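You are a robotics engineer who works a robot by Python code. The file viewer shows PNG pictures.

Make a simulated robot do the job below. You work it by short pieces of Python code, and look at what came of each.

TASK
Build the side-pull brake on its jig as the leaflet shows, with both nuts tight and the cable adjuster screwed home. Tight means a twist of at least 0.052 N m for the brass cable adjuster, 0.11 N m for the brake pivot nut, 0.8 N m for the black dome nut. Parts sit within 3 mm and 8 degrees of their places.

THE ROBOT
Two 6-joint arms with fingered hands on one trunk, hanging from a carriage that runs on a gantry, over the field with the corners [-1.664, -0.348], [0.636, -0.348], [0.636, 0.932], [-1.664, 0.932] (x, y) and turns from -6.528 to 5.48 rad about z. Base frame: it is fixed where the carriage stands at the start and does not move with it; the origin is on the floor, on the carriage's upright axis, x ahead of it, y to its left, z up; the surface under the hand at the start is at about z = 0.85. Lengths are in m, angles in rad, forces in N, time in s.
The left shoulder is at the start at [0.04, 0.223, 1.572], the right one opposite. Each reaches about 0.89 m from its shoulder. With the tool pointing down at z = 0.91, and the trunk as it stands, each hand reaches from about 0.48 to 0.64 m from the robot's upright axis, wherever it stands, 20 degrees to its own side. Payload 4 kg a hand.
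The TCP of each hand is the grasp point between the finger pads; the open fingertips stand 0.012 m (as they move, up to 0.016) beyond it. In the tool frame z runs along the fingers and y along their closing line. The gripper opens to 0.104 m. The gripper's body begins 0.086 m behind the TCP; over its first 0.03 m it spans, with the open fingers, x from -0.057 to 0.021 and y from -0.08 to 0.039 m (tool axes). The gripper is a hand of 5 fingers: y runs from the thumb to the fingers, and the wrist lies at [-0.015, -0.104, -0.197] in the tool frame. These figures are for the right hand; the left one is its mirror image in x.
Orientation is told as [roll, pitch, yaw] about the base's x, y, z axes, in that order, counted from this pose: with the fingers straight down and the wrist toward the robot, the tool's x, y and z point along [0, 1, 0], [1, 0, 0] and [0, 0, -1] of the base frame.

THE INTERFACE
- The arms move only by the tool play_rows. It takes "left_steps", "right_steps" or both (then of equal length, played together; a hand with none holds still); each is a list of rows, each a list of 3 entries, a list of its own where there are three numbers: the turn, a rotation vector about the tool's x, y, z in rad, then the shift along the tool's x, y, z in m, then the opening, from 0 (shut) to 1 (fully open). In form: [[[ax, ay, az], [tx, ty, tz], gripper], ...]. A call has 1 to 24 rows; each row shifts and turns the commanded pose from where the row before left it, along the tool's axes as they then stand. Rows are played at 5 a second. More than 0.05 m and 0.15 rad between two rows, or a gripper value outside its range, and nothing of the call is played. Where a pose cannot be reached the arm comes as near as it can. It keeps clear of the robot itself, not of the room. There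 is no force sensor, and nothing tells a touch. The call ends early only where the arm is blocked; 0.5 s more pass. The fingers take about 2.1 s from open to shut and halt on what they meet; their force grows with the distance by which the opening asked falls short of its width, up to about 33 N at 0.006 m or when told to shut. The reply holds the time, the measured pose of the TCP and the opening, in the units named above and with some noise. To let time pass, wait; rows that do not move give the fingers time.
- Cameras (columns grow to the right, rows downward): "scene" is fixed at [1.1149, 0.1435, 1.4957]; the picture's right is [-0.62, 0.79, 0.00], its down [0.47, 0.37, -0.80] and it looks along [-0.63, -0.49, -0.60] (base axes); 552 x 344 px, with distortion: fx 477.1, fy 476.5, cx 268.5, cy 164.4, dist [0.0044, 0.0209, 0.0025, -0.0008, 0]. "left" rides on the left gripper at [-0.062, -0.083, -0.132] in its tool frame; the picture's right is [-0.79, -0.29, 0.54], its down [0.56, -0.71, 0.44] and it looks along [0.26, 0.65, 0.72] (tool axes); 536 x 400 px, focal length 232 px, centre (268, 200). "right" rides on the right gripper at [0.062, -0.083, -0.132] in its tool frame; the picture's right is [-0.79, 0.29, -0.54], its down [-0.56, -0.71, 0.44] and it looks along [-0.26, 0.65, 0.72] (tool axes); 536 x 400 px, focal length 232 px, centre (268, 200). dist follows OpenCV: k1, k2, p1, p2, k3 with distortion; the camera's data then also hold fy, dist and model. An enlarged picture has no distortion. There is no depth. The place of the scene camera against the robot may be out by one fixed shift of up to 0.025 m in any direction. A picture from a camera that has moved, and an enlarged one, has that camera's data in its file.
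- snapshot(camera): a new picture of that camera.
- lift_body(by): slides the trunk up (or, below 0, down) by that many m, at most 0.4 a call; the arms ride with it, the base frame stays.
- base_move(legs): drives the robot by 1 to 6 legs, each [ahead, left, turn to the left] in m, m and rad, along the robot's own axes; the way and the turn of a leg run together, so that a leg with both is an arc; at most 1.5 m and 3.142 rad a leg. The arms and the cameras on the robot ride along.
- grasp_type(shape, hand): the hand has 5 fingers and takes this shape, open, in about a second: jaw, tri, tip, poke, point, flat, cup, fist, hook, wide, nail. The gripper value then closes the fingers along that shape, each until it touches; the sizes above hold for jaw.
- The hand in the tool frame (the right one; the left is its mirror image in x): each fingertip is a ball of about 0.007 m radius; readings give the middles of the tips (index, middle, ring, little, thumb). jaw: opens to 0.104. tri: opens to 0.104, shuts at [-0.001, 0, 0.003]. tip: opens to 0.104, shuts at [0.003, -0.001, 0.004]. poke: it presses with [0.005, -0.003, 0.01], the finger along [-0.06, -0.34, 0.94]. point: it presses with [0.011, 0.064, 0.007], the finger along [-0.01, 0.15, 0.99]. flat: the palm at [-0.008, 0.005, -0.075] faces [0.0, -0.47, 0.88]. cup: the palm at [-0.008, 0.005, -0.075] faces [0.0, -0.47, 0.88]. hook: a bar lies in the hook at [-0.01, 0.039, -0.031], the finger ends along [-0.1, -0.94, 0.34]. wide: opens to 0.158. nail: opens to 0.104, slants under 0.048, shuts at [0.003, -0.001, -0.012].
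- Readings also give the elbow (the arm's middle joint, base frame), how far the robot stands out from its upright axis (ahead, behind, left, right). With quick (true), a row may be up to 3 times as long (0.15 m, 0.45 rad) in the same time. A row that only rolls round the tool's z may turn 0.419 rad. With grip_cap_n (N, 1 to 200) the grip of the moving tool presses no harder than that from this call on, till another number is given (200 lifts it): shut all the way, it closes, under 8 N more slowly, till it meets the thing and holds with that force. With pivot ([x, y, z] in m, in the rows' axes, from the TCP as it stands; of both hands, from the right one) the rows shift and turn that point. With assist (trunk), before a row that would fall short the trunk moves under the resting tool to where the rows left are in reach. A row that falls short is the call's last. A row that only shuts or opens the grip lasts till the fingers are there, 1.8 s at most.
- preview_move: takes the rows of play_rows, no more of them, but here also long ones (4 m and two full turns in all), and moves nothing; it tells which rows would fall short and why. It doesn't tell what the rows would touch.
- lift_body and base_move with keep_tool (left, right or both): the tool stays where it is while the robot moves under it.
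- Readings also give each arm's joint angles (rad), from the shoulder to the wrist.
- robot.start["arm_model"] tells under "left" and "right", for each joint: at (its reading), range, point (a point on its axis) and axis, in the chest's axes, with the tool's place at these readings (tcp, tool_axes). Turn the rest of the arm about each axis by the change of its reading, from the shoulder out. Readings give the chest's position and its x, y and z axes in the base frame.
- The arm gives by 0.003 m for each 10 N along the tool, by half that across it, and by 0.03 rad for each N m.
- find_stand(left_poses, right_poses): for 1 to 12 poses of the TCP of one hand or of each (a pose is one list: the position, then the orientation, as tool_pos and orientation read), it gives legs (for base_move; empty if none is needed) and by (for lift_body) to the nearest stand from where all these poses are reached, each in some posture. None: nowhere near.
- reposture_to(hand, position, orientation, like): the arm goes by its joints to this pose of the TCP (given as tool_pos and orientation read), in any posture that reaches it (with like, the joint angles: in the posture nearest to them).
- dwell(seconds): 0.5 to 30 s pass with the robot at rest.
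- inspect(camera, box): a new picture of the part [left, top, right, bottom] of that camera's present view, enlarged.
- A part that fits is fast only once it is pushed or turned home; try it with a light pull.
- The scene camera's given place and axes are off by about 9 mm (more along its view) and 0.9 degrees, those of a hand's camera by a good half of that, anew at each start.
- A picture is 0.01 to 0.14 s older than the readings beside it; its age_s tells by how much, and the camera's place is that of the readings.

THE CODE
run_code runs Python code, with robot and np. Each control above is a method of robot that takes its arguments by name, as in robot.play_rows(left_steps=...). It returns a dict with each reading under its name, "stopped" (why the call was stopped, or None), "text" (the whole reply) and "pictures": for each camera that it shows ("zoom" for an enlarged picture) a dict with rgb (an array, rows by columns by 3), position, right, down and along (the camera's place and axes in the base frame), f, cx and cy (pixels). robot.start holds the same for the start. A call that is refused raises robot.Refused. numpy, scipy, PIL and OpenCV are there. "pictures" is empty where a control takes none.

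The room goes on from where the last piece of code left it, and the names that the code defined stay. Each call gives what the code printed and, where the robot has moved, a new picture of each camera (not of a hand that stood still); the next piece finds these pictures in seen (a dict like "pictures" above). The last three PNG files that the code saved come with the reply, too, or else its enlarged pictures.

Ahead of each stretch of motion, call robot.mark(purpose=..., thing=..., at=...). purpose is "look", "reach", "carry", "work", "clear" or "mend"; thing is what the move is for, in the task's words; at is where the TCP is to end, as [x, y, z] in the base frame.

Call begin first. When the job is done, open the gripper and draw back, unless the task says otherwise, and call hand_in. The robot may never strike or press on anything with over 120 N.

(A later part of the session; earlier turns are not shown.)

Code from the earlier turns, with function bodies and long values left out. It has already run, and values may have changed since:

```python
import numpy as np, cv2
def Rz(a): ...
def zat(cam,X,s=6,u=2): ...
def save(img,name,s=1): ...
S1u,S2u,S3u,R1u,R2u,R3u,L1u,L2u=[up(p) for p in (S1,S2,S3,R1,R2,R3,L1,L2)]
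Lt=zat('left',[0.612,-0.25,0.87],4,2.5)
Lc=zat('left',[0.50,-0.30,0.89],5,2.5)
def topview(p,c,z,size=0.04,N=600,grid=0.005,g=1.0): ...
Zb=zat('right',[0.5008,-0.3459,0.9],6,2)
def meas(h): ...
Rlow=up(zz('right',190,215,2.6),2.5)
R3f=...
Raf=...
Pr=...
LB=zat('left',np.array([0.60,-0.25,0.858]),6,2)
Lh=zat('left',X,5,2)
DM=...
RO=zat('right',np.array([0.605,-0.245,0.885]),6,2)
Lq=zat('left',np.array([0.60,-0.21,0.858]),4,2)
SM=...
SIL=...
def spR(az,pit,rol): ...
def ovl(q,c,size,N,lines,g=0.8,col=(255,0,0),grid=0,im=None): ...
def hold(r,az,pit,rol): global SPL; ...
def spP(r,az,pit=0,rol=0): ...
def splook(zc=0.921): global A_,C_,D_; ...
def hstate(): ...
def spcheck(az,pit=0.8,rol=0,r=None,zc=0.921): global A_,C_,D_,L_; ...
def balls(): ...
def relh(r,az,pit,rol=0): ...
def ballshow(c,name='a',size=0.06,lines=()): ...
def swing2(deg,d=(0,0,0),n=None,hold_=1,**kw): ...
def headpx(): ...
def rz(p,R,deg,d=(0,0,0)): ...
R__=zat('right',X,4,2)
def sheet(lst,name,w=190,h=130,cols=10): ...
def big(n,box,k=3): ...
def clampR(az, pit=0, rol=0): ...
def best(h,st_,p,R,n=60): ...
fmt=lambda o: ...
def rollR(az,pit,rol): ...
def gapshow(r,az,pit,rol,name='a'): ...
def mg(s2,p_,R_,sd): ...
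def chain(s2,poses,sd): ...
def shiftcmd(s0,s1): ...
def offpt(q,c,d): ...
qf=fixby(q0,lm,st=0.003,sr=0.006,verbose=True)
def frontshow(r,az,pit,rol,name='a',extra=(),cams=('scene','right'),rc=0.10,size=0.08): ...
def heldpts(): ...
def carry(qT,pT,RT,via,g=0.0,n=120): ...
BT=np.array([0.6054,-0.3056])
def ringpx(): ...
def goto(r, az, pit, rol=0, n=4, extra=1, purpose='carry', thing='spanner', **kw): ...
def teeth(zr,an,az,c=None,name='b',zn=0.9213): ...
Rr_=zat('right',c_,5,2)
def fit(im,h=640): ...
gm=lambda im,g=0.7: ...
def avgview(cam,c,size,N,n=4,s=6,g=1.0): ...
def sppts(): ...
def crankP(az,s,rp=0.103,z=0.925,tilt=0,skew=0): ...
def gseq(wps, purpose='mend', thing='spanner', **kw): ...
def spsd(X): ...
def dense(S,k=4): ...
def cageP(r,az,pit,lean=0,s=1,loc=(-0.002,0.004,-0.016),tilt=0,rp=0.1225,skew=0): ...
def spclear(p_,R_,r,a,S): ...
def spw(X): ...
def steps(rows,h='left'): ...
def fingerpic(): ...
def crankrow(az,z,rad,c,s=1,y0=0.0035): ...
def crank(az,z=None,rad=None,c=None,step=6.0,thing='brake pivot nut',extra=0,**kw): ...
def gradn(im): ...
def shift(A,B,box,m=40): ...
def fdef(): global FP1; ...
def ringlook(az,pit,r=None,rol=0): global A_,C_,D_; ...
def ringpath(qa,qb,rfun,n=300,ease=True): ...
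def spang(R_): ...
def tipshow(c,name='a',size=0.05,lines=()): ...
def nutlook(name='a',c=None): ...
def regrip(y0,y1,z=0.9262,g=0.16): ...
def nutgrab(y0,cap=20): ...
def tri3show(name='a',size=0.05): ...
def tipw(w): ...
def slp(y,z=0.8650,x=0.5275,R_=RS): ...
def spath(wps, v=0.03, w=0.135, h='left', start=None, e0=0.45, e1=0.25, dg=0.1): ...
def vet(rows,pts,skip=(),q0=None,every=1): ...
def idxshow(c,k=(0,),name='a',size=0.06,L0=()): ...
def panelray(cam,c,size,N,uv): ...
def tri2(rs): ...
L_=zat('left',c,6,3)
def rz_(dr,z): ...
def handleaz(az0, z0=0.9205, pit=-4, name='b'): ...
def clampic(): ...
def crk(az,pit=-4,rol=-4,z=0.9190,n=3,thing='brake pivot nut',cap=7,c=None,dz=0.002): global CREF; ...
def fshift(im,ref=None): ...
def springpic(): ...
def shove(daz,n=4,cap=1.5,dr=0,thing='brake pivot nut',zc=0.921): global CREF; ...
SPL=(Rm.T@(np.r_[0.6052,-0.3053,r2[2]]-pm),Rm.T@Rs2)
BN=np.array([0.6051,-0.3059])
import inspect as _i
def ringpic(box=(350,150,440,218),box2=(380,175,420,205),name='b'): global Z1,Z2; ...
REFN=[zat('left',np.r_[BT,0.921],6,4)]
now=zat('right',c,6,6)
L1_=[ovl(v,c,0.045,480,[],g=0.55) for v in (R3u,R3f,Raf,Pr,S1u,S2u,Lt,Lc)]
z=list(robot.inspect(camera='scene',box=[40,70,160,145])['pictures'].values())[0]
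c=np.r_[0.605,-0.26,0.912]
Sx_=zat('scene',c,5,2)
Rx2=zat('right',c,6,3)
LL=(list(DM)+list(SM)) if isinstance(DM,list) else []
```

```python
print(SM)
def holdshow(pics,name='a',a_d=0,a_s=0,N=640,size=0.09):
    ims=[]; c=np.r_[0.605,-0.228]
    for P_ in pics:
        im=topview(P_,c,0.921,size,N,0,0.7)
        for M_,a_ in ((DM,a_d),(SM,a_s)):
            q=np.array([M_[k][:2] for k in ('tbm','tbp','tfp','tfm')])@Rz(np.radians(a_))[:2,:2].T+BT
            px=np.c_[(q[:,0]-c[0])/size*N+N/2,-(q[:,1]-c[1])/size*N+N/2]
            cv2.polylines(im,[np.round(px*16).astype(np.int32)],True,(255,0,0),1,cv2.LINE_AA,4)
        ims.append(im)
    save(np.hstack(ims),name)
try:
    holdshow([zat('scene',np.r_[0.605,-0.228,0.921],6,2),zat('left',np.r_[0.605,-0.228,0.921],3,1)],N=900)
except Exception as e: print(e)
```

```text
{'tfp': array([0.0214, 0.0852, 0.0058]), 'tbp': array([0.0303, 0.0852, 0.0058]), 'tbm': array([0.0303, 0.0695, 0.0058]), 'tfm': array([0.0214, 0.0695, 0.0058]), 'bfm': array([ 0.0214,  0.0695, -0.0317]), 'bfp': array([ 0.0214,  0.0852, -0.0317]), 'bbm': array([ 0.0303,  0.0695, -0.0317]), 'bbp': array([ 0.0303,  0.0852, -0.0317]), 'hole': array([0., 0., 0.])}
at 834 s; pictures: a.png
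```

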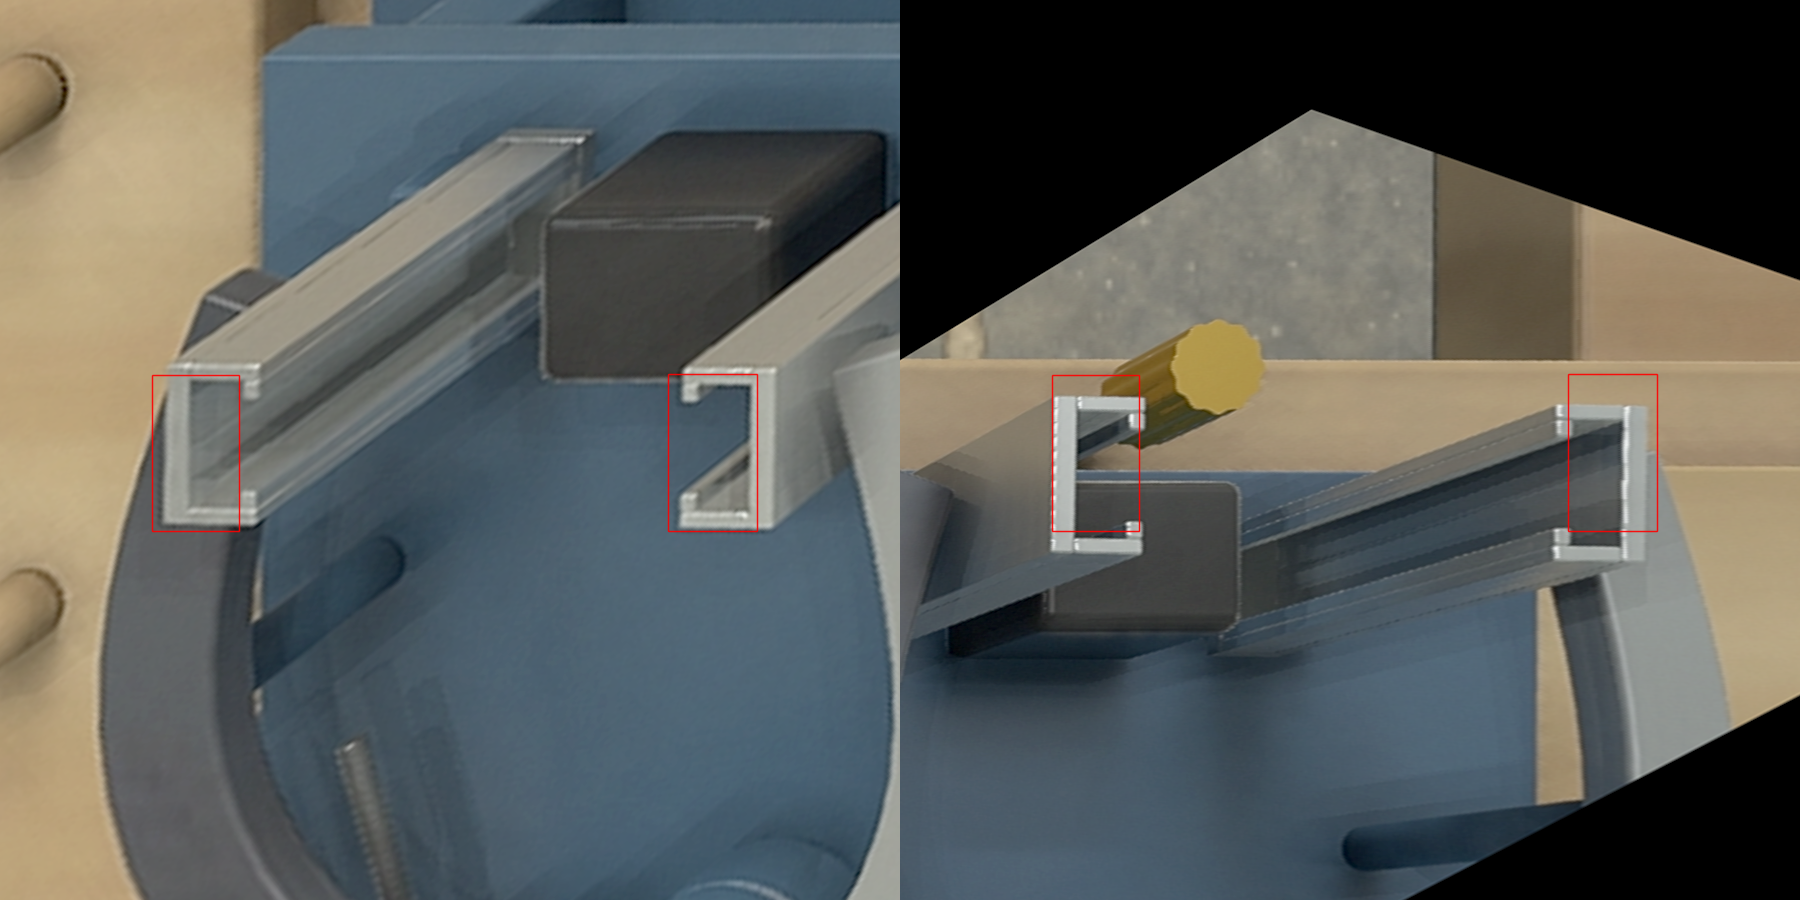

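```python
c=np.r_[BT,0.920]
ims=[ovl(v,c,0.024,640,[],g=0.8) for v in (R__,qf,now)]
save(np.hstack(ims),'a')
print([ (k,globals()[k].get('age_s'),globals()[k].get('t')) for k in ('R__','qf')], list(qf.keys()))
import linecache
hits=[]
for name,(sz,mt,lines,fn) in [(k,v) for k,v in linecache.cache.items() if k.startswith('code') and len(v)==4]:
    txt=''.join(lines)
    if 'qf=' in txt or 'R__=' in txt: hits.append(name)
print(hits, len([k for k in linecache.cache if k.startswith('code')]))
```

```text
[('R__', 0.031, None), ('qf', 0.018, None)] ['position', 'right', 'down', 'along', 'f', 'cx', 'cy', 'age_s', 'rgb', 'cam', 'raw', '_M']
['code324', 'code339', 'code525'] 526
at 834 s; pictures: a.png
```

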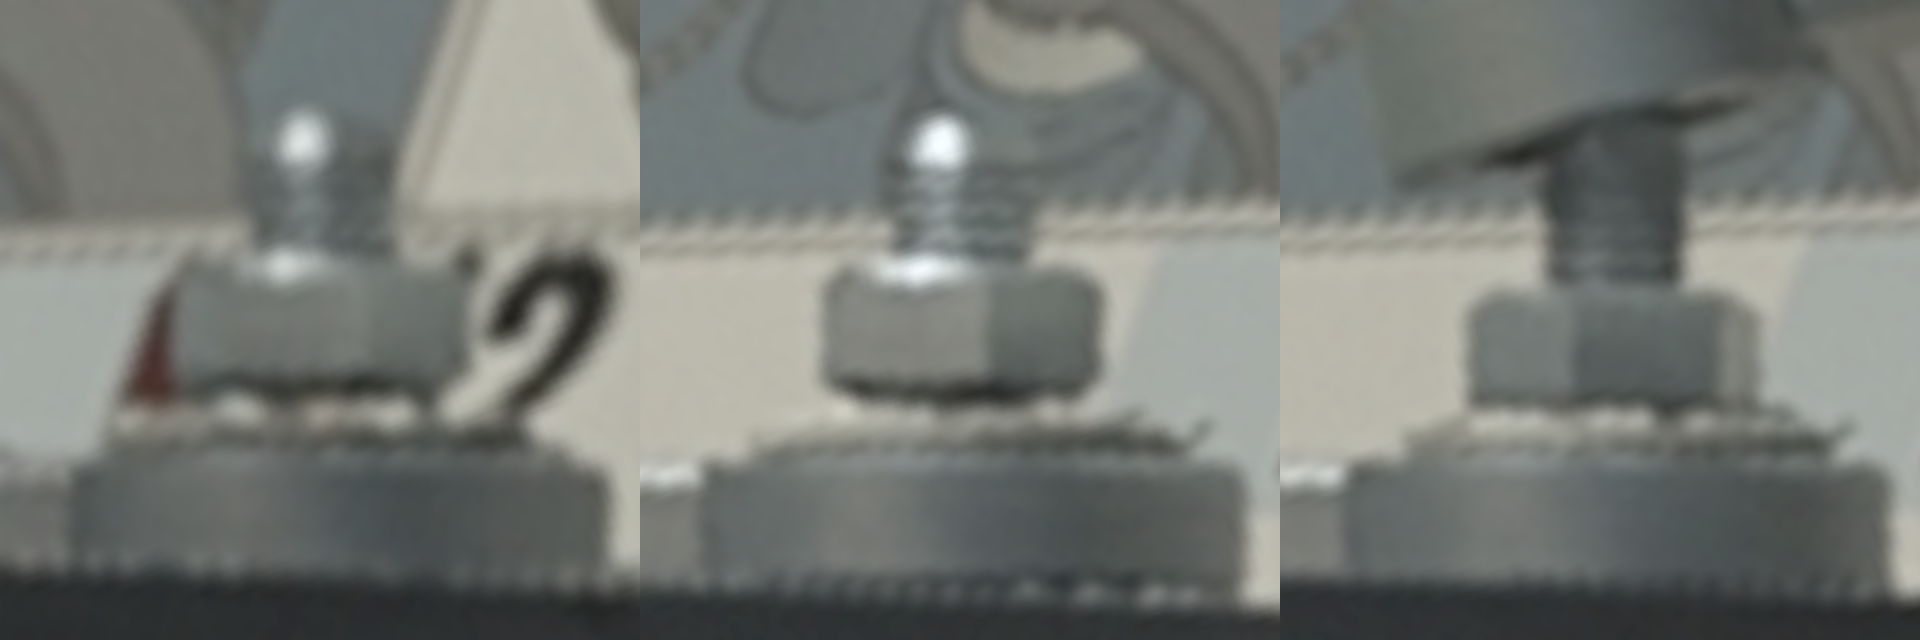

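```python
def insp(cam,box): return list(robot.inspect(camera=cam,box=list(box))['pictures'].values())[0]
z=insp('left',(140,300,230,390)); z2=insp('left',(215,305,305,395))
save(np.hstack([fit(z['rgb'][::-1,::-1].copy(),900),fit(z2['rgb'][::-1,::-1].copy(),900)]),'a')
```

```text
at 834 s; pictures: none, as the robot has not moved
```

```python
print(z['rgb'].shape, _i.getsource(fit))
save(np.hstack([fit(z['rgb'][::-1,::-1].copy(),700),fit(z2['rgb'][::-1,::-1].copy(),700)]),'a')
```

```text
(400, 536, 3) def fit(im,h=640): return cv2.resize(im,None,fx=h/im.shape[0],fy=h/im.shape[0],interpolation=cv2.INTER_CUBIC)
at 834 s; pictures: a.png
```

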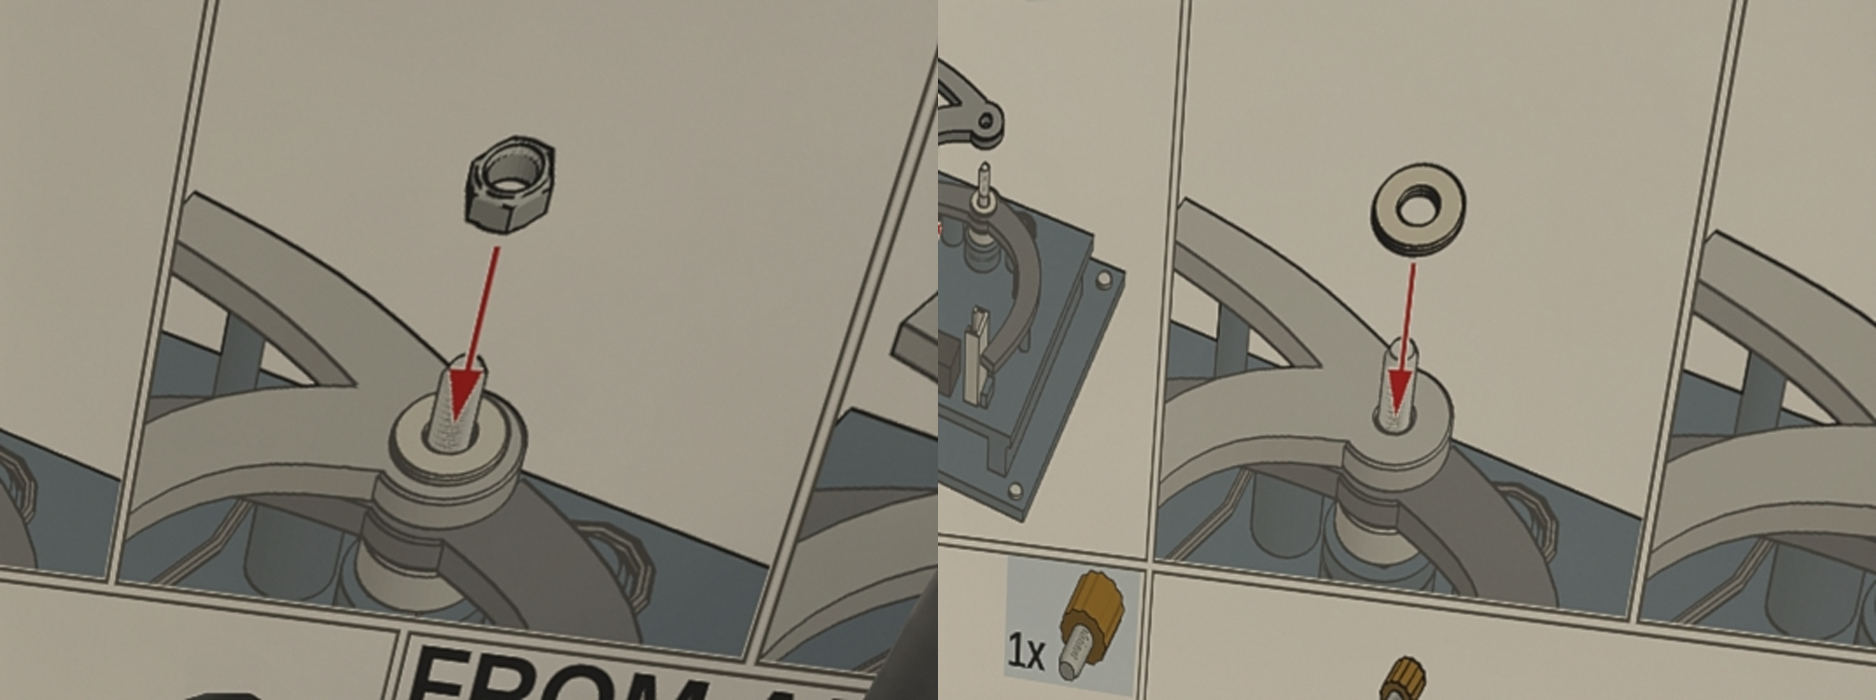

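```python
z=insp('left',(80,295,160,355)); z2=insp('scene',(165,85,235,135))
save(np.hstack([fit(z['rgb'][::-1,::-1].copy(),640),fit(z2['rgb'],640)]),'a')
```

```text
at 834 s; pictures: a.png
```

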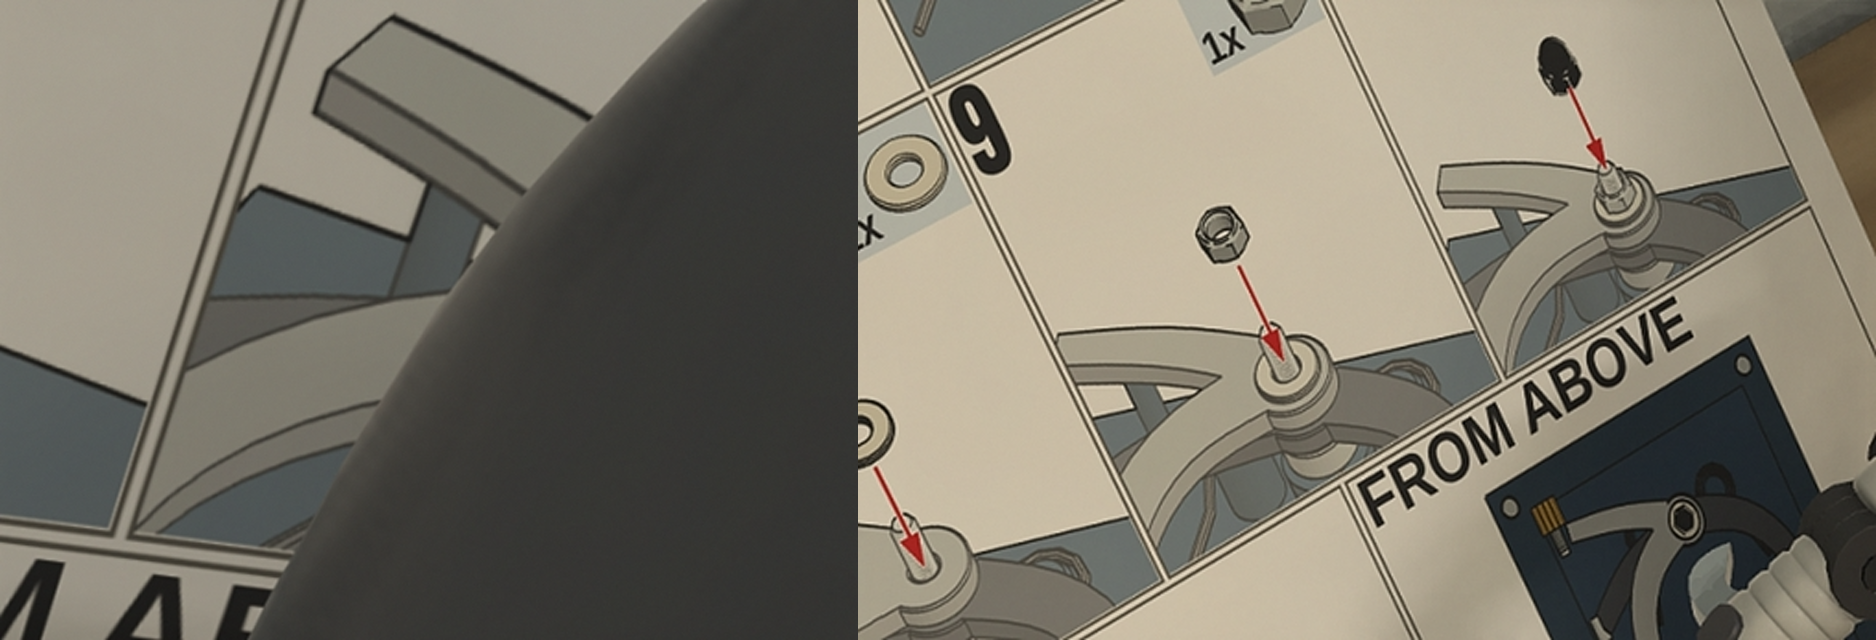

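```python
Z3=zat('left',np.r_[BT,0.921],6,4)
c=np.r_[BT,0.920]
A0=ovl(Z2,c,0.024,960,[],g=0.7); A1=ovl(Z3,c,0.024,960,[],g=0.7)
print(Z2['position'],Z3['position'])
save(np.hstack([A0,A1]),'a')
```

```text
[ 0.4722 -0.2863  1.0585] [ 0.4627 -0.2866  1.059 ]
at 834 s; pictures: a.png
```

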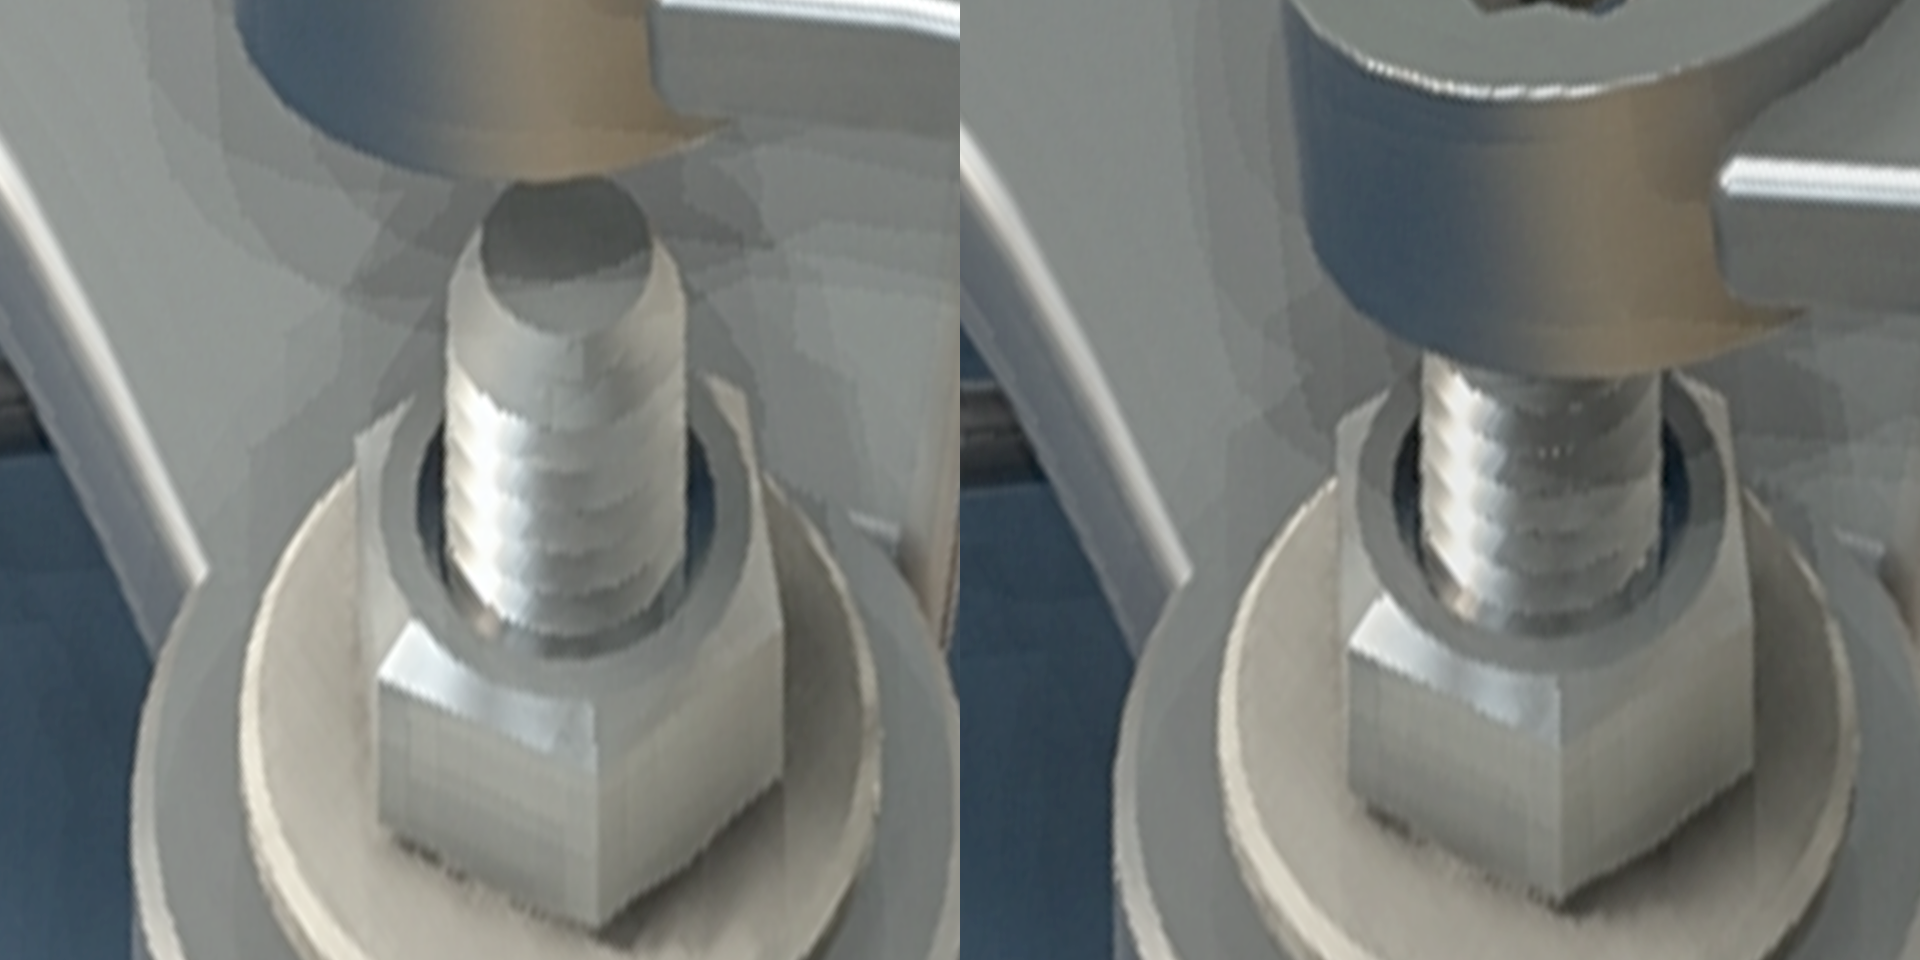

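```python
hold((0.60875,-0.3085,0.936),230.6,-8.9,-1.1)
u=spR(234,0,0)[:,0]; tc=np.array([-u[1],u[0],0]); rb=np.r_[BN,0]
gseq([(rz_(-0.5,0.936),232,-8,-1,2),(rz_(-0.8,0.928),233.5,-8,-1,2),(rz_(-1.2,0.921),234,-9,-1,2),(rz_(-1.2,0.921),234,-9,-1,1)],purpose='work',thing='brake pivot nut',grip_cap_n=8)
splook()
```

```text
left t=835.9 pos [ 0.545  -0.3879  0.9348] rpy [  5.5  77.3 166.9] w 0.0 err mm [3.9 2.2 0.8] deg [-0.14  0.1   0.11] q [ 0.43 -0.04  0.8  -0.79 -1.24 -1.4 ] zc 1.4736
pred [ 0.6063 -0.3065  0.9191] 234.0 -9.2 -1.0
at 836 s; pictures: scene, left, a.png
```

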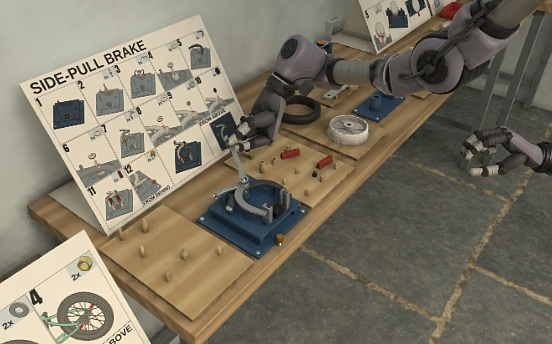

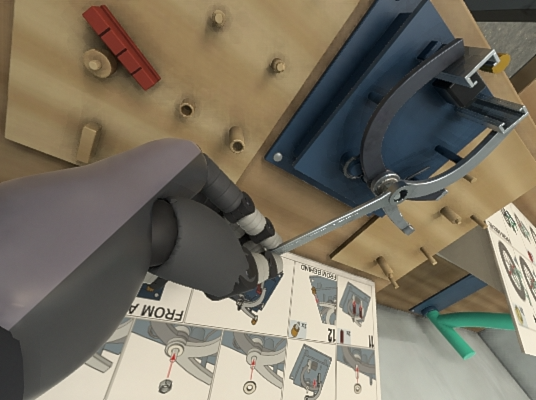

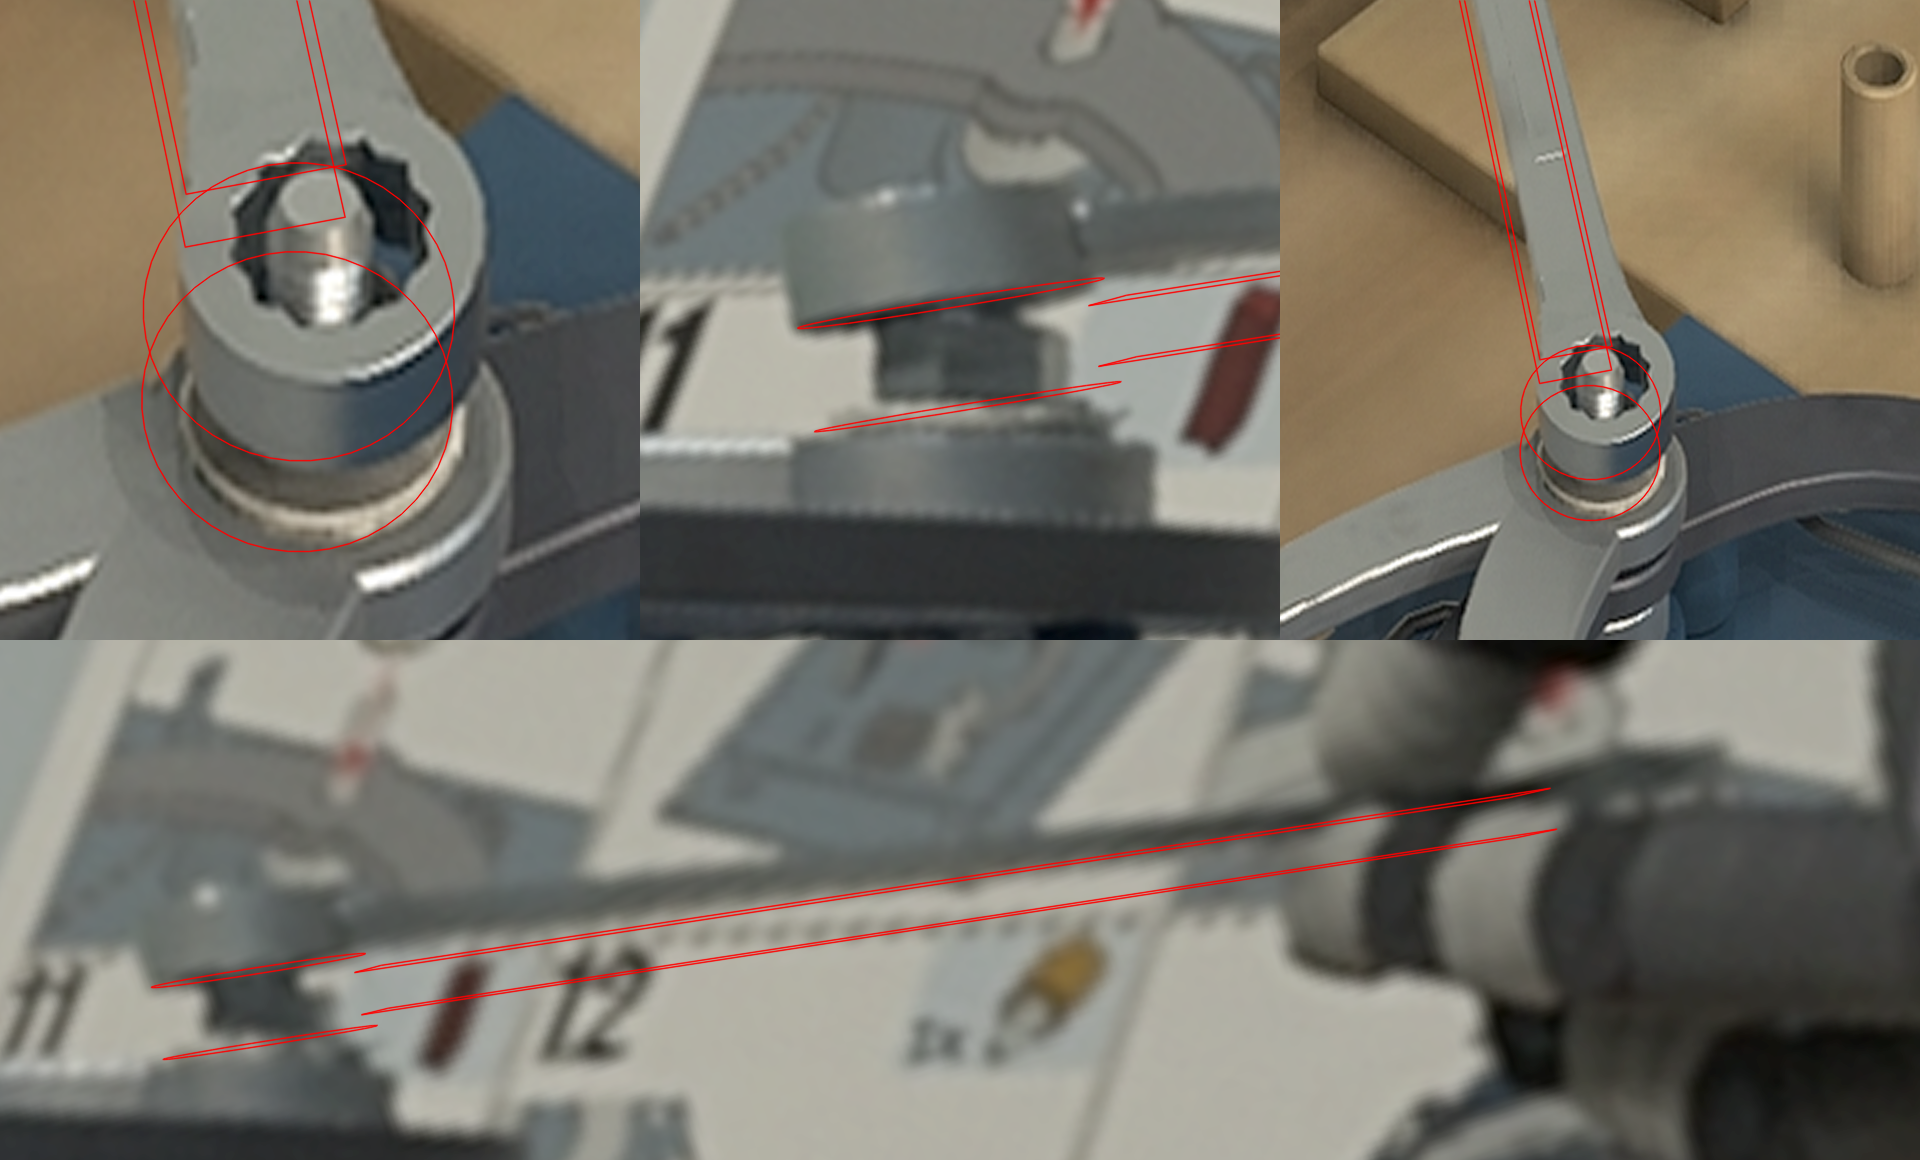

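```python
pm,Rm=meas('left'); r0=pm+Rm@SPL[0]
ra=r0+u*0.0005+tc*0.0004; ra[2]=0.9180
rb2=r0+u*0.0022+tc*0.0005; rb2[2]=0.9165
rc=r0+u*0.0017+tc*0.0004; rc[2]=0.9155
gseq([(ra,234,-10,-1,1),(rb2,234,-11,-1,4),(rb2,234,-11,-1,1),(rc,233,-8.5,-1,3),(rc,233,-8.5,-1,1)],purpose='work',thing='brake pivot nut',grip_cap_n=8)
splook()
```

```text
left t=838.0 pos [ 0.5411 -0.3872  0.9315] rpy [  2.7  77.5 163.5] w 0.0 err mm [2.1 3.6 2.4] deg [-0.15  0.22  0.32] q [ 0.43 -0.05  0.78 -0.8  -1.23 -1.4 ] zc 1.4736
pred [ 0.6035 -0.3064  0.9169] 233.2 -8.6 -1.1
at 838 s; pictures: scene, left, a.png
```

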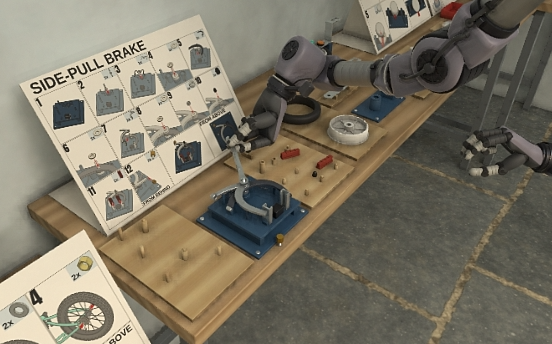

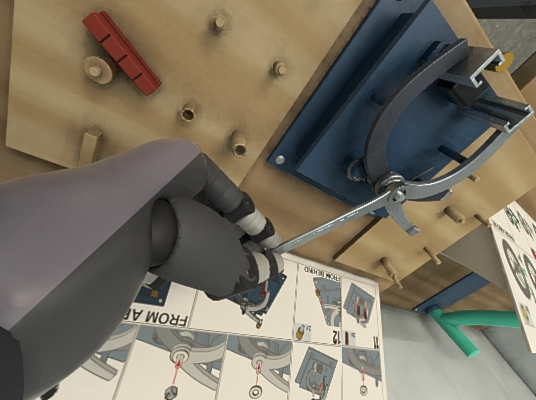

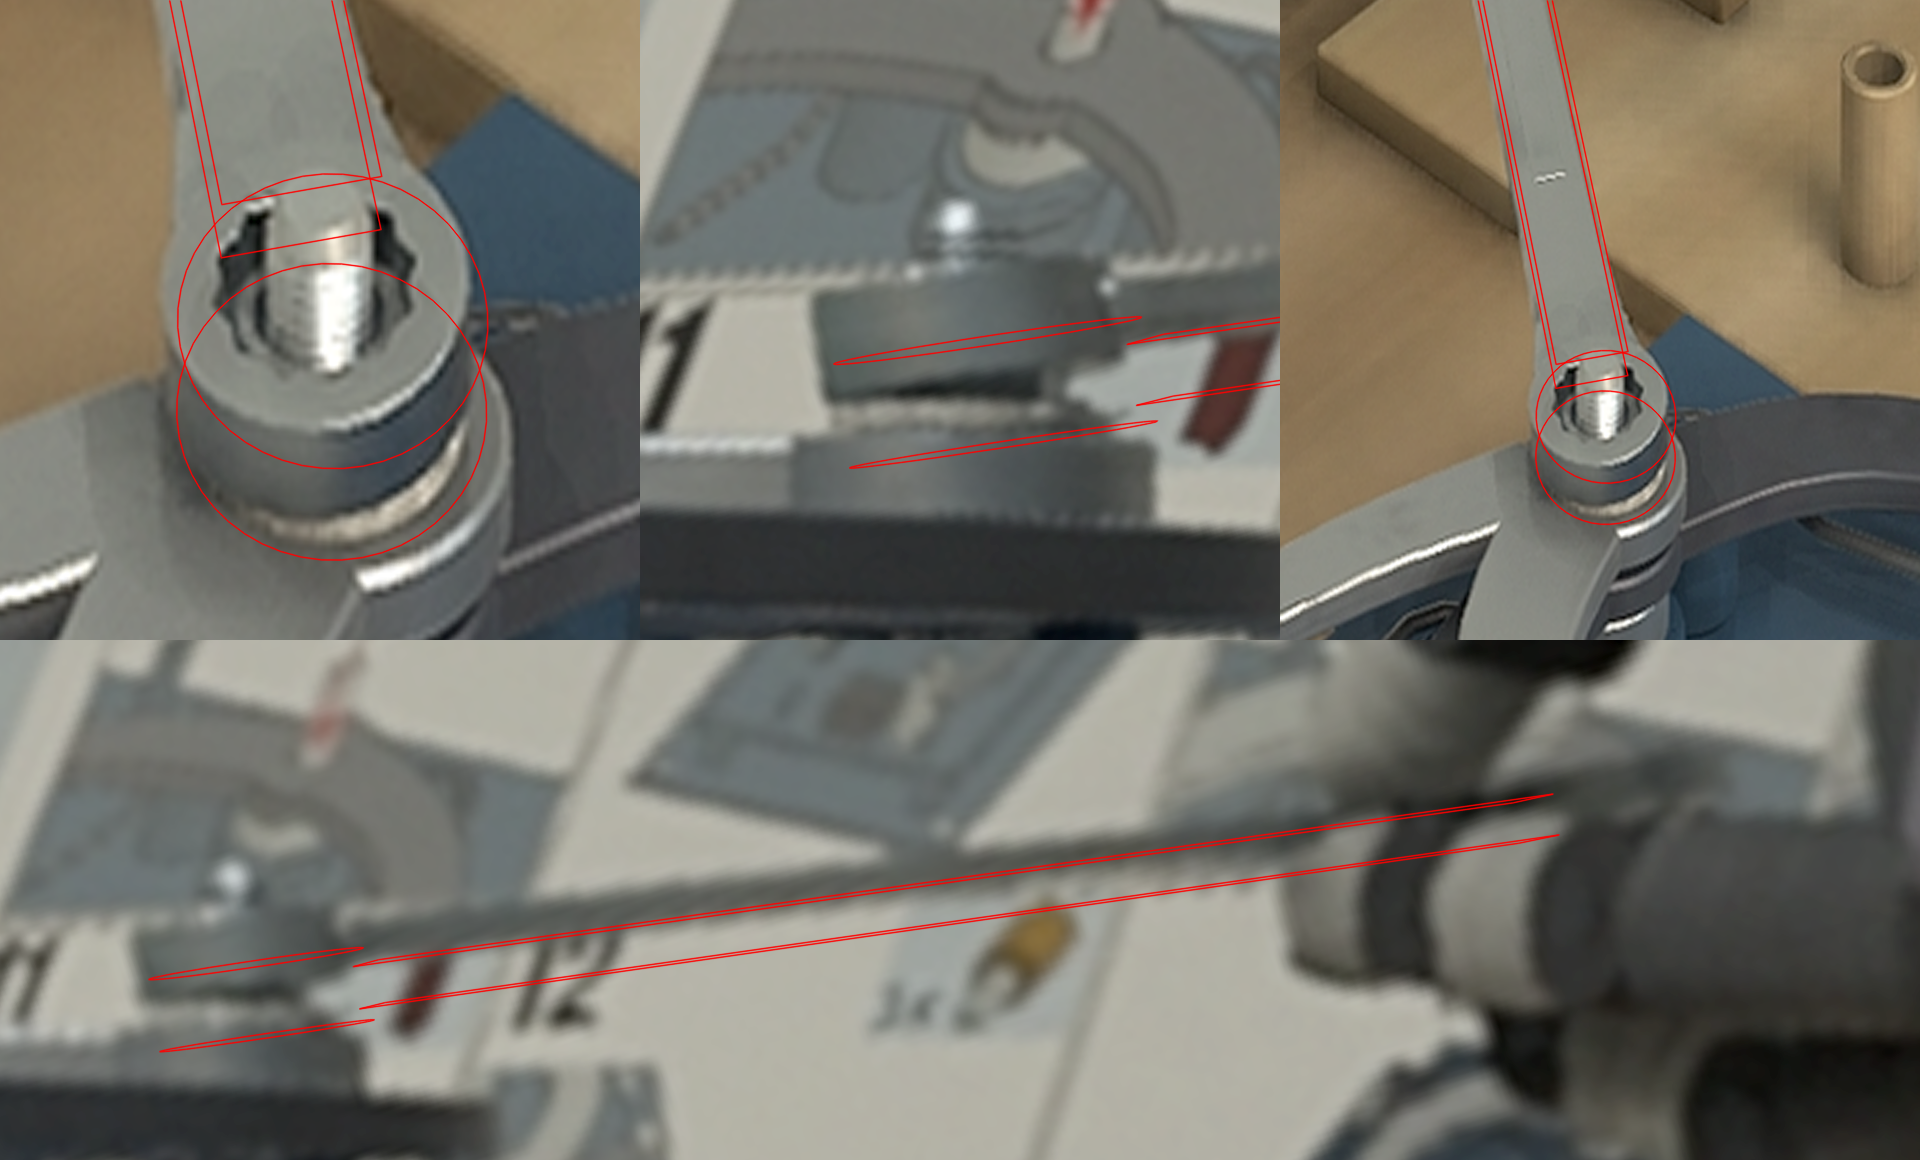

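```python
hold((0.6051,-0.3059,0.9169),232.7,-8.6,-1.1)
crk(226,pit=-6,rol=-1,z=0.9190,n=3,cap=1,c=BN+[0.0006,-0.0008],dz=0.002)
CREF=clampic(); K0=CREF; pm0=meas('left')
cc_=BN-spR(213,0,0)[:2,0]*0.0045+[0,-0.0005]
crk(213,pit=-4.5,rol=0,z=0.9195,n=5,cap=1,c=cc_,dz=0.002)
K1=clampic(); print(fshift(K1))
```

```text
left t=839.3 pos [ 0.5325 -0.3802  0.9276] rpy [-10.3  78.4 144. ] w 0.0 err mm [2.7 3.5 1.2] deg [-0.03 -0.04  0.27] q [ 0.36 -0.07  0.85 -0.85 -1.2  -1.5 ] zc 1.4736
pred [ 0.6061 -0.3066  0.9182] 225.9 -5.7 -0.9
arm lag rad/tan/z [-4.4 -0.5  1.2] [[-0.0063, 0.0043, 0.0046], [0.0098, 0.003, 0.0048], [-0.0005, -0.0106, 0.004]]
left t=840.7 pos [ 0.519  -0.3587  0.9279] rpy [-17.   79.6 124.6] w 0.0 err mm [1.9 3.4 2.6] deg [-0.17 -0.26  0.26] q [ 0.18 -0.1   1.09 -0.9  -1.1  -1.71] zc 1.4736
pred [ 0.6074 -0.3033  0.921 ] 213.0 -4.4 0.2
arm lag rad/tan/z [-3.5 -1.9  2.6] [[-0.0063, 0.0043, 0.0046], [0.0098, 0.003, 0.0048], [-0.0005, -0.0106, 0.004]]
[[-0.9, -6.2], [1.6, 0.4], [-0.1, -7.3], [-0.1, 0.0]]
at 841 s; pictures: scene, left, a.png, b.png
```

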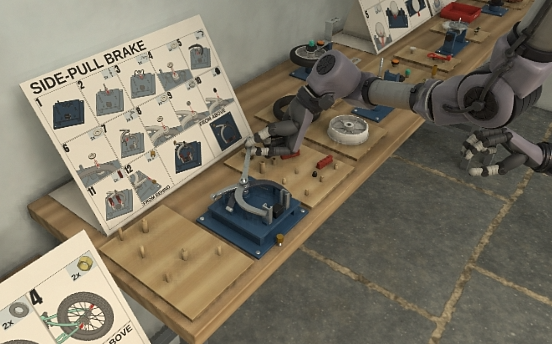

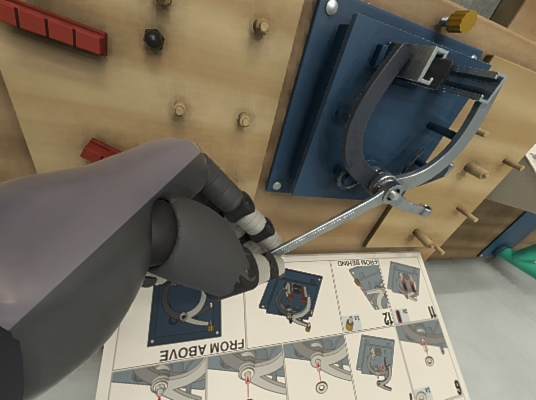

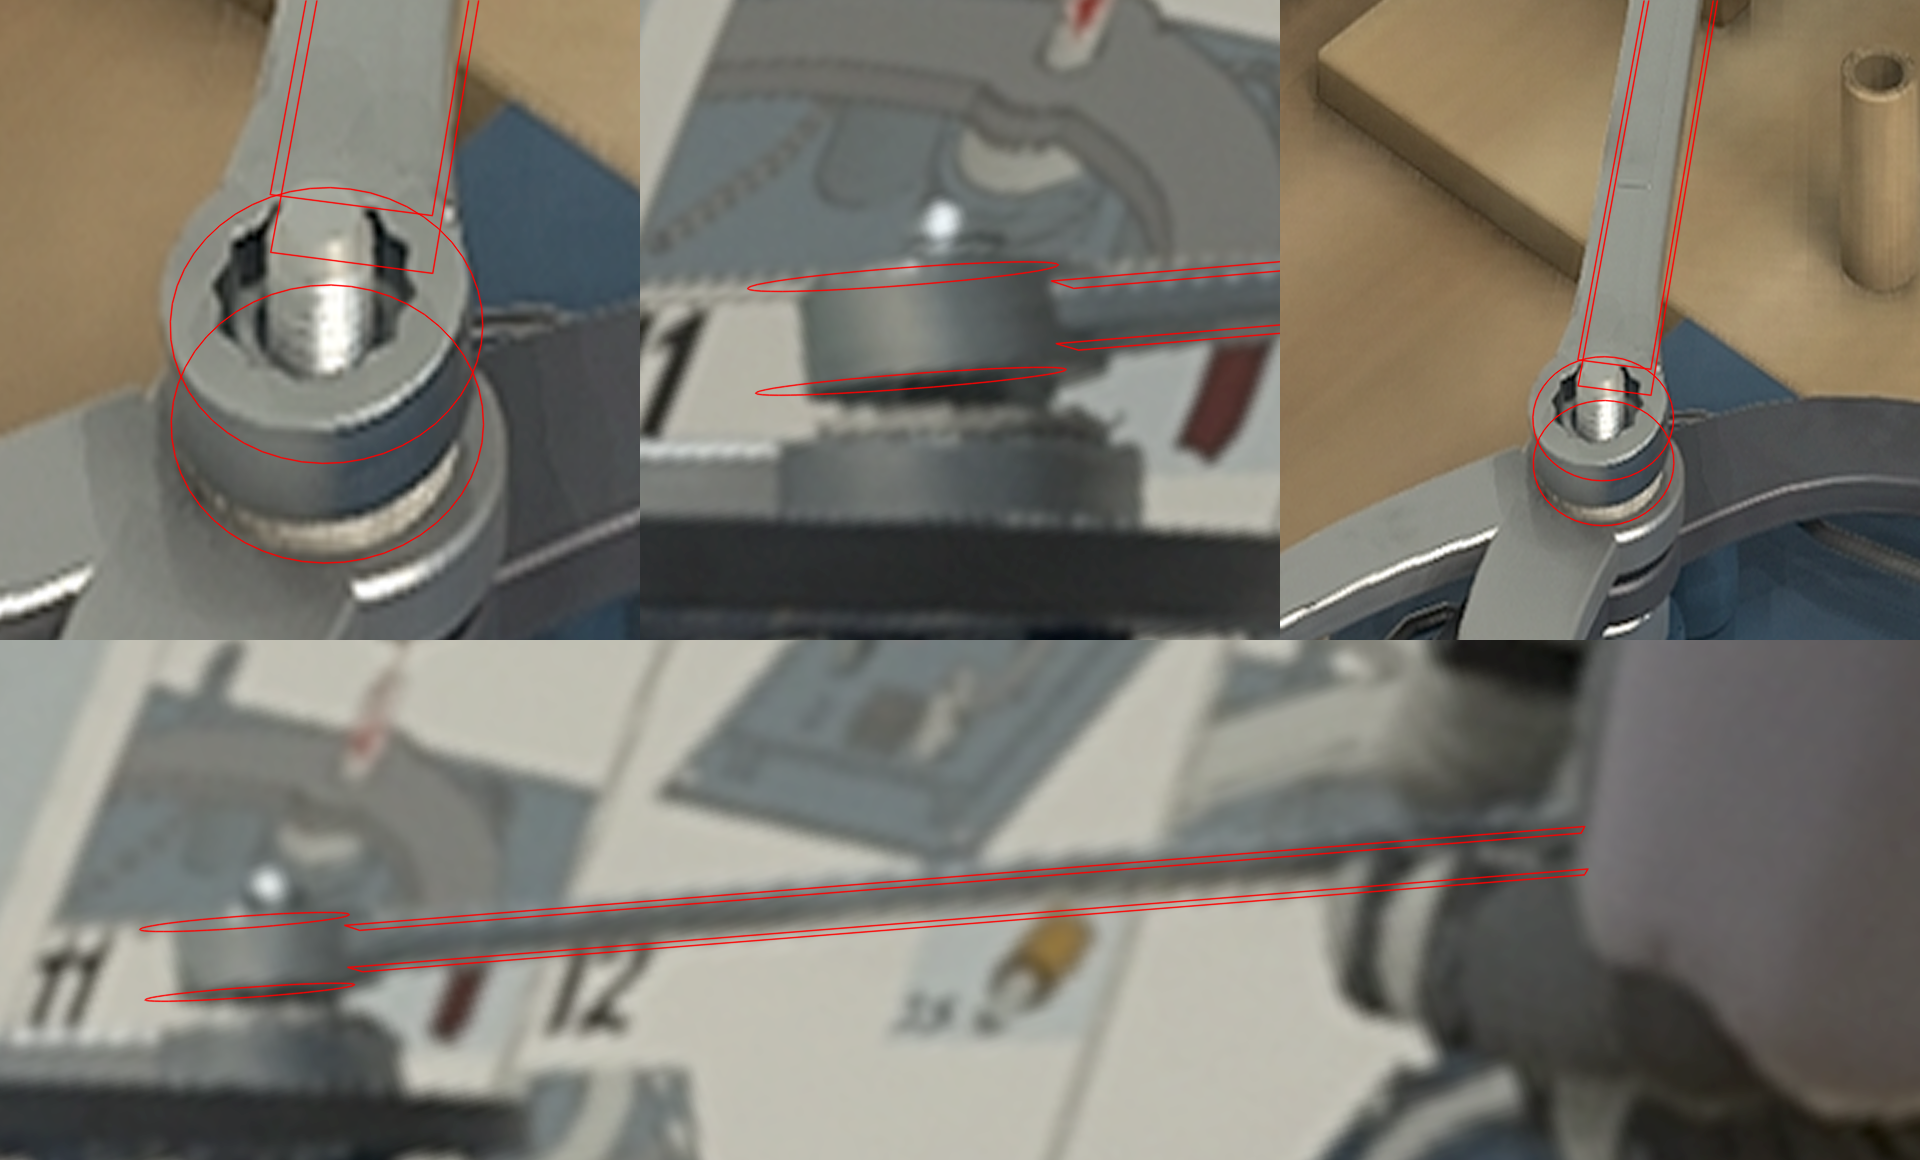

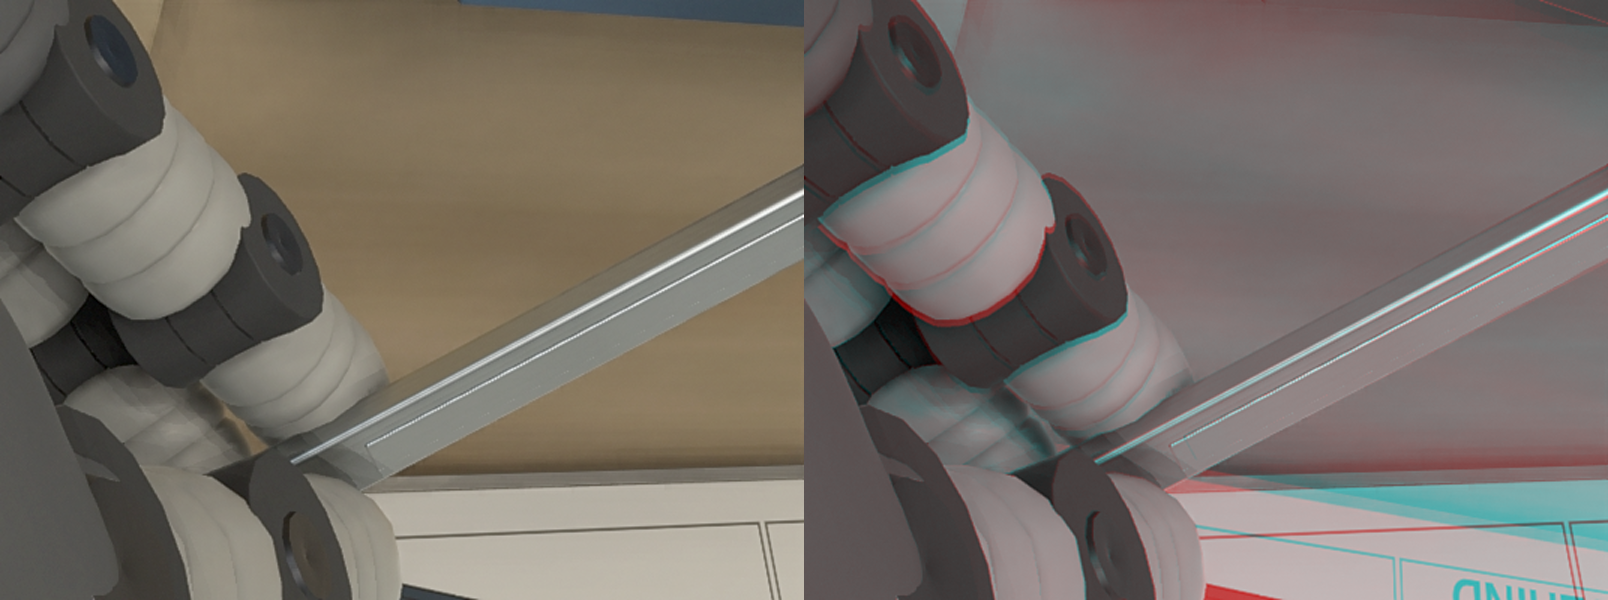

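```python
def stretch(im,lo=2,hi=98,reg=None):
    g=im.astype(np.float32); r=g if reg is None else g[reg]; a,b=np.percentile(r,lo),np.percentile(r,hi); return np.clip((g-a)/(b-a)*255,0,255).astype(np.uint8)
c=np.r_[BT,0.8935]
now2=zat('right',c,6,10); T1=zat('left',np.r_[BN,0.927],6,12)
ims=[ovl(v,c,0.028,640,[],g=0.5)[200:440] for v in (LB,RO,qf,now,now2,Rr_)]
save(np.vstack([np.hstack(ims[:3]),np.hstack(ims[3:])]),'a')
t=ovl(T1,np.r_[BN,0.9255],0.012,800,[],g=1.0)
save(np.hstack([t,stretch(t,reg=(slice(200,330),slice(330,480)))]),'b')
```

```text
at 841 s; pictures: a.png, b.png
```

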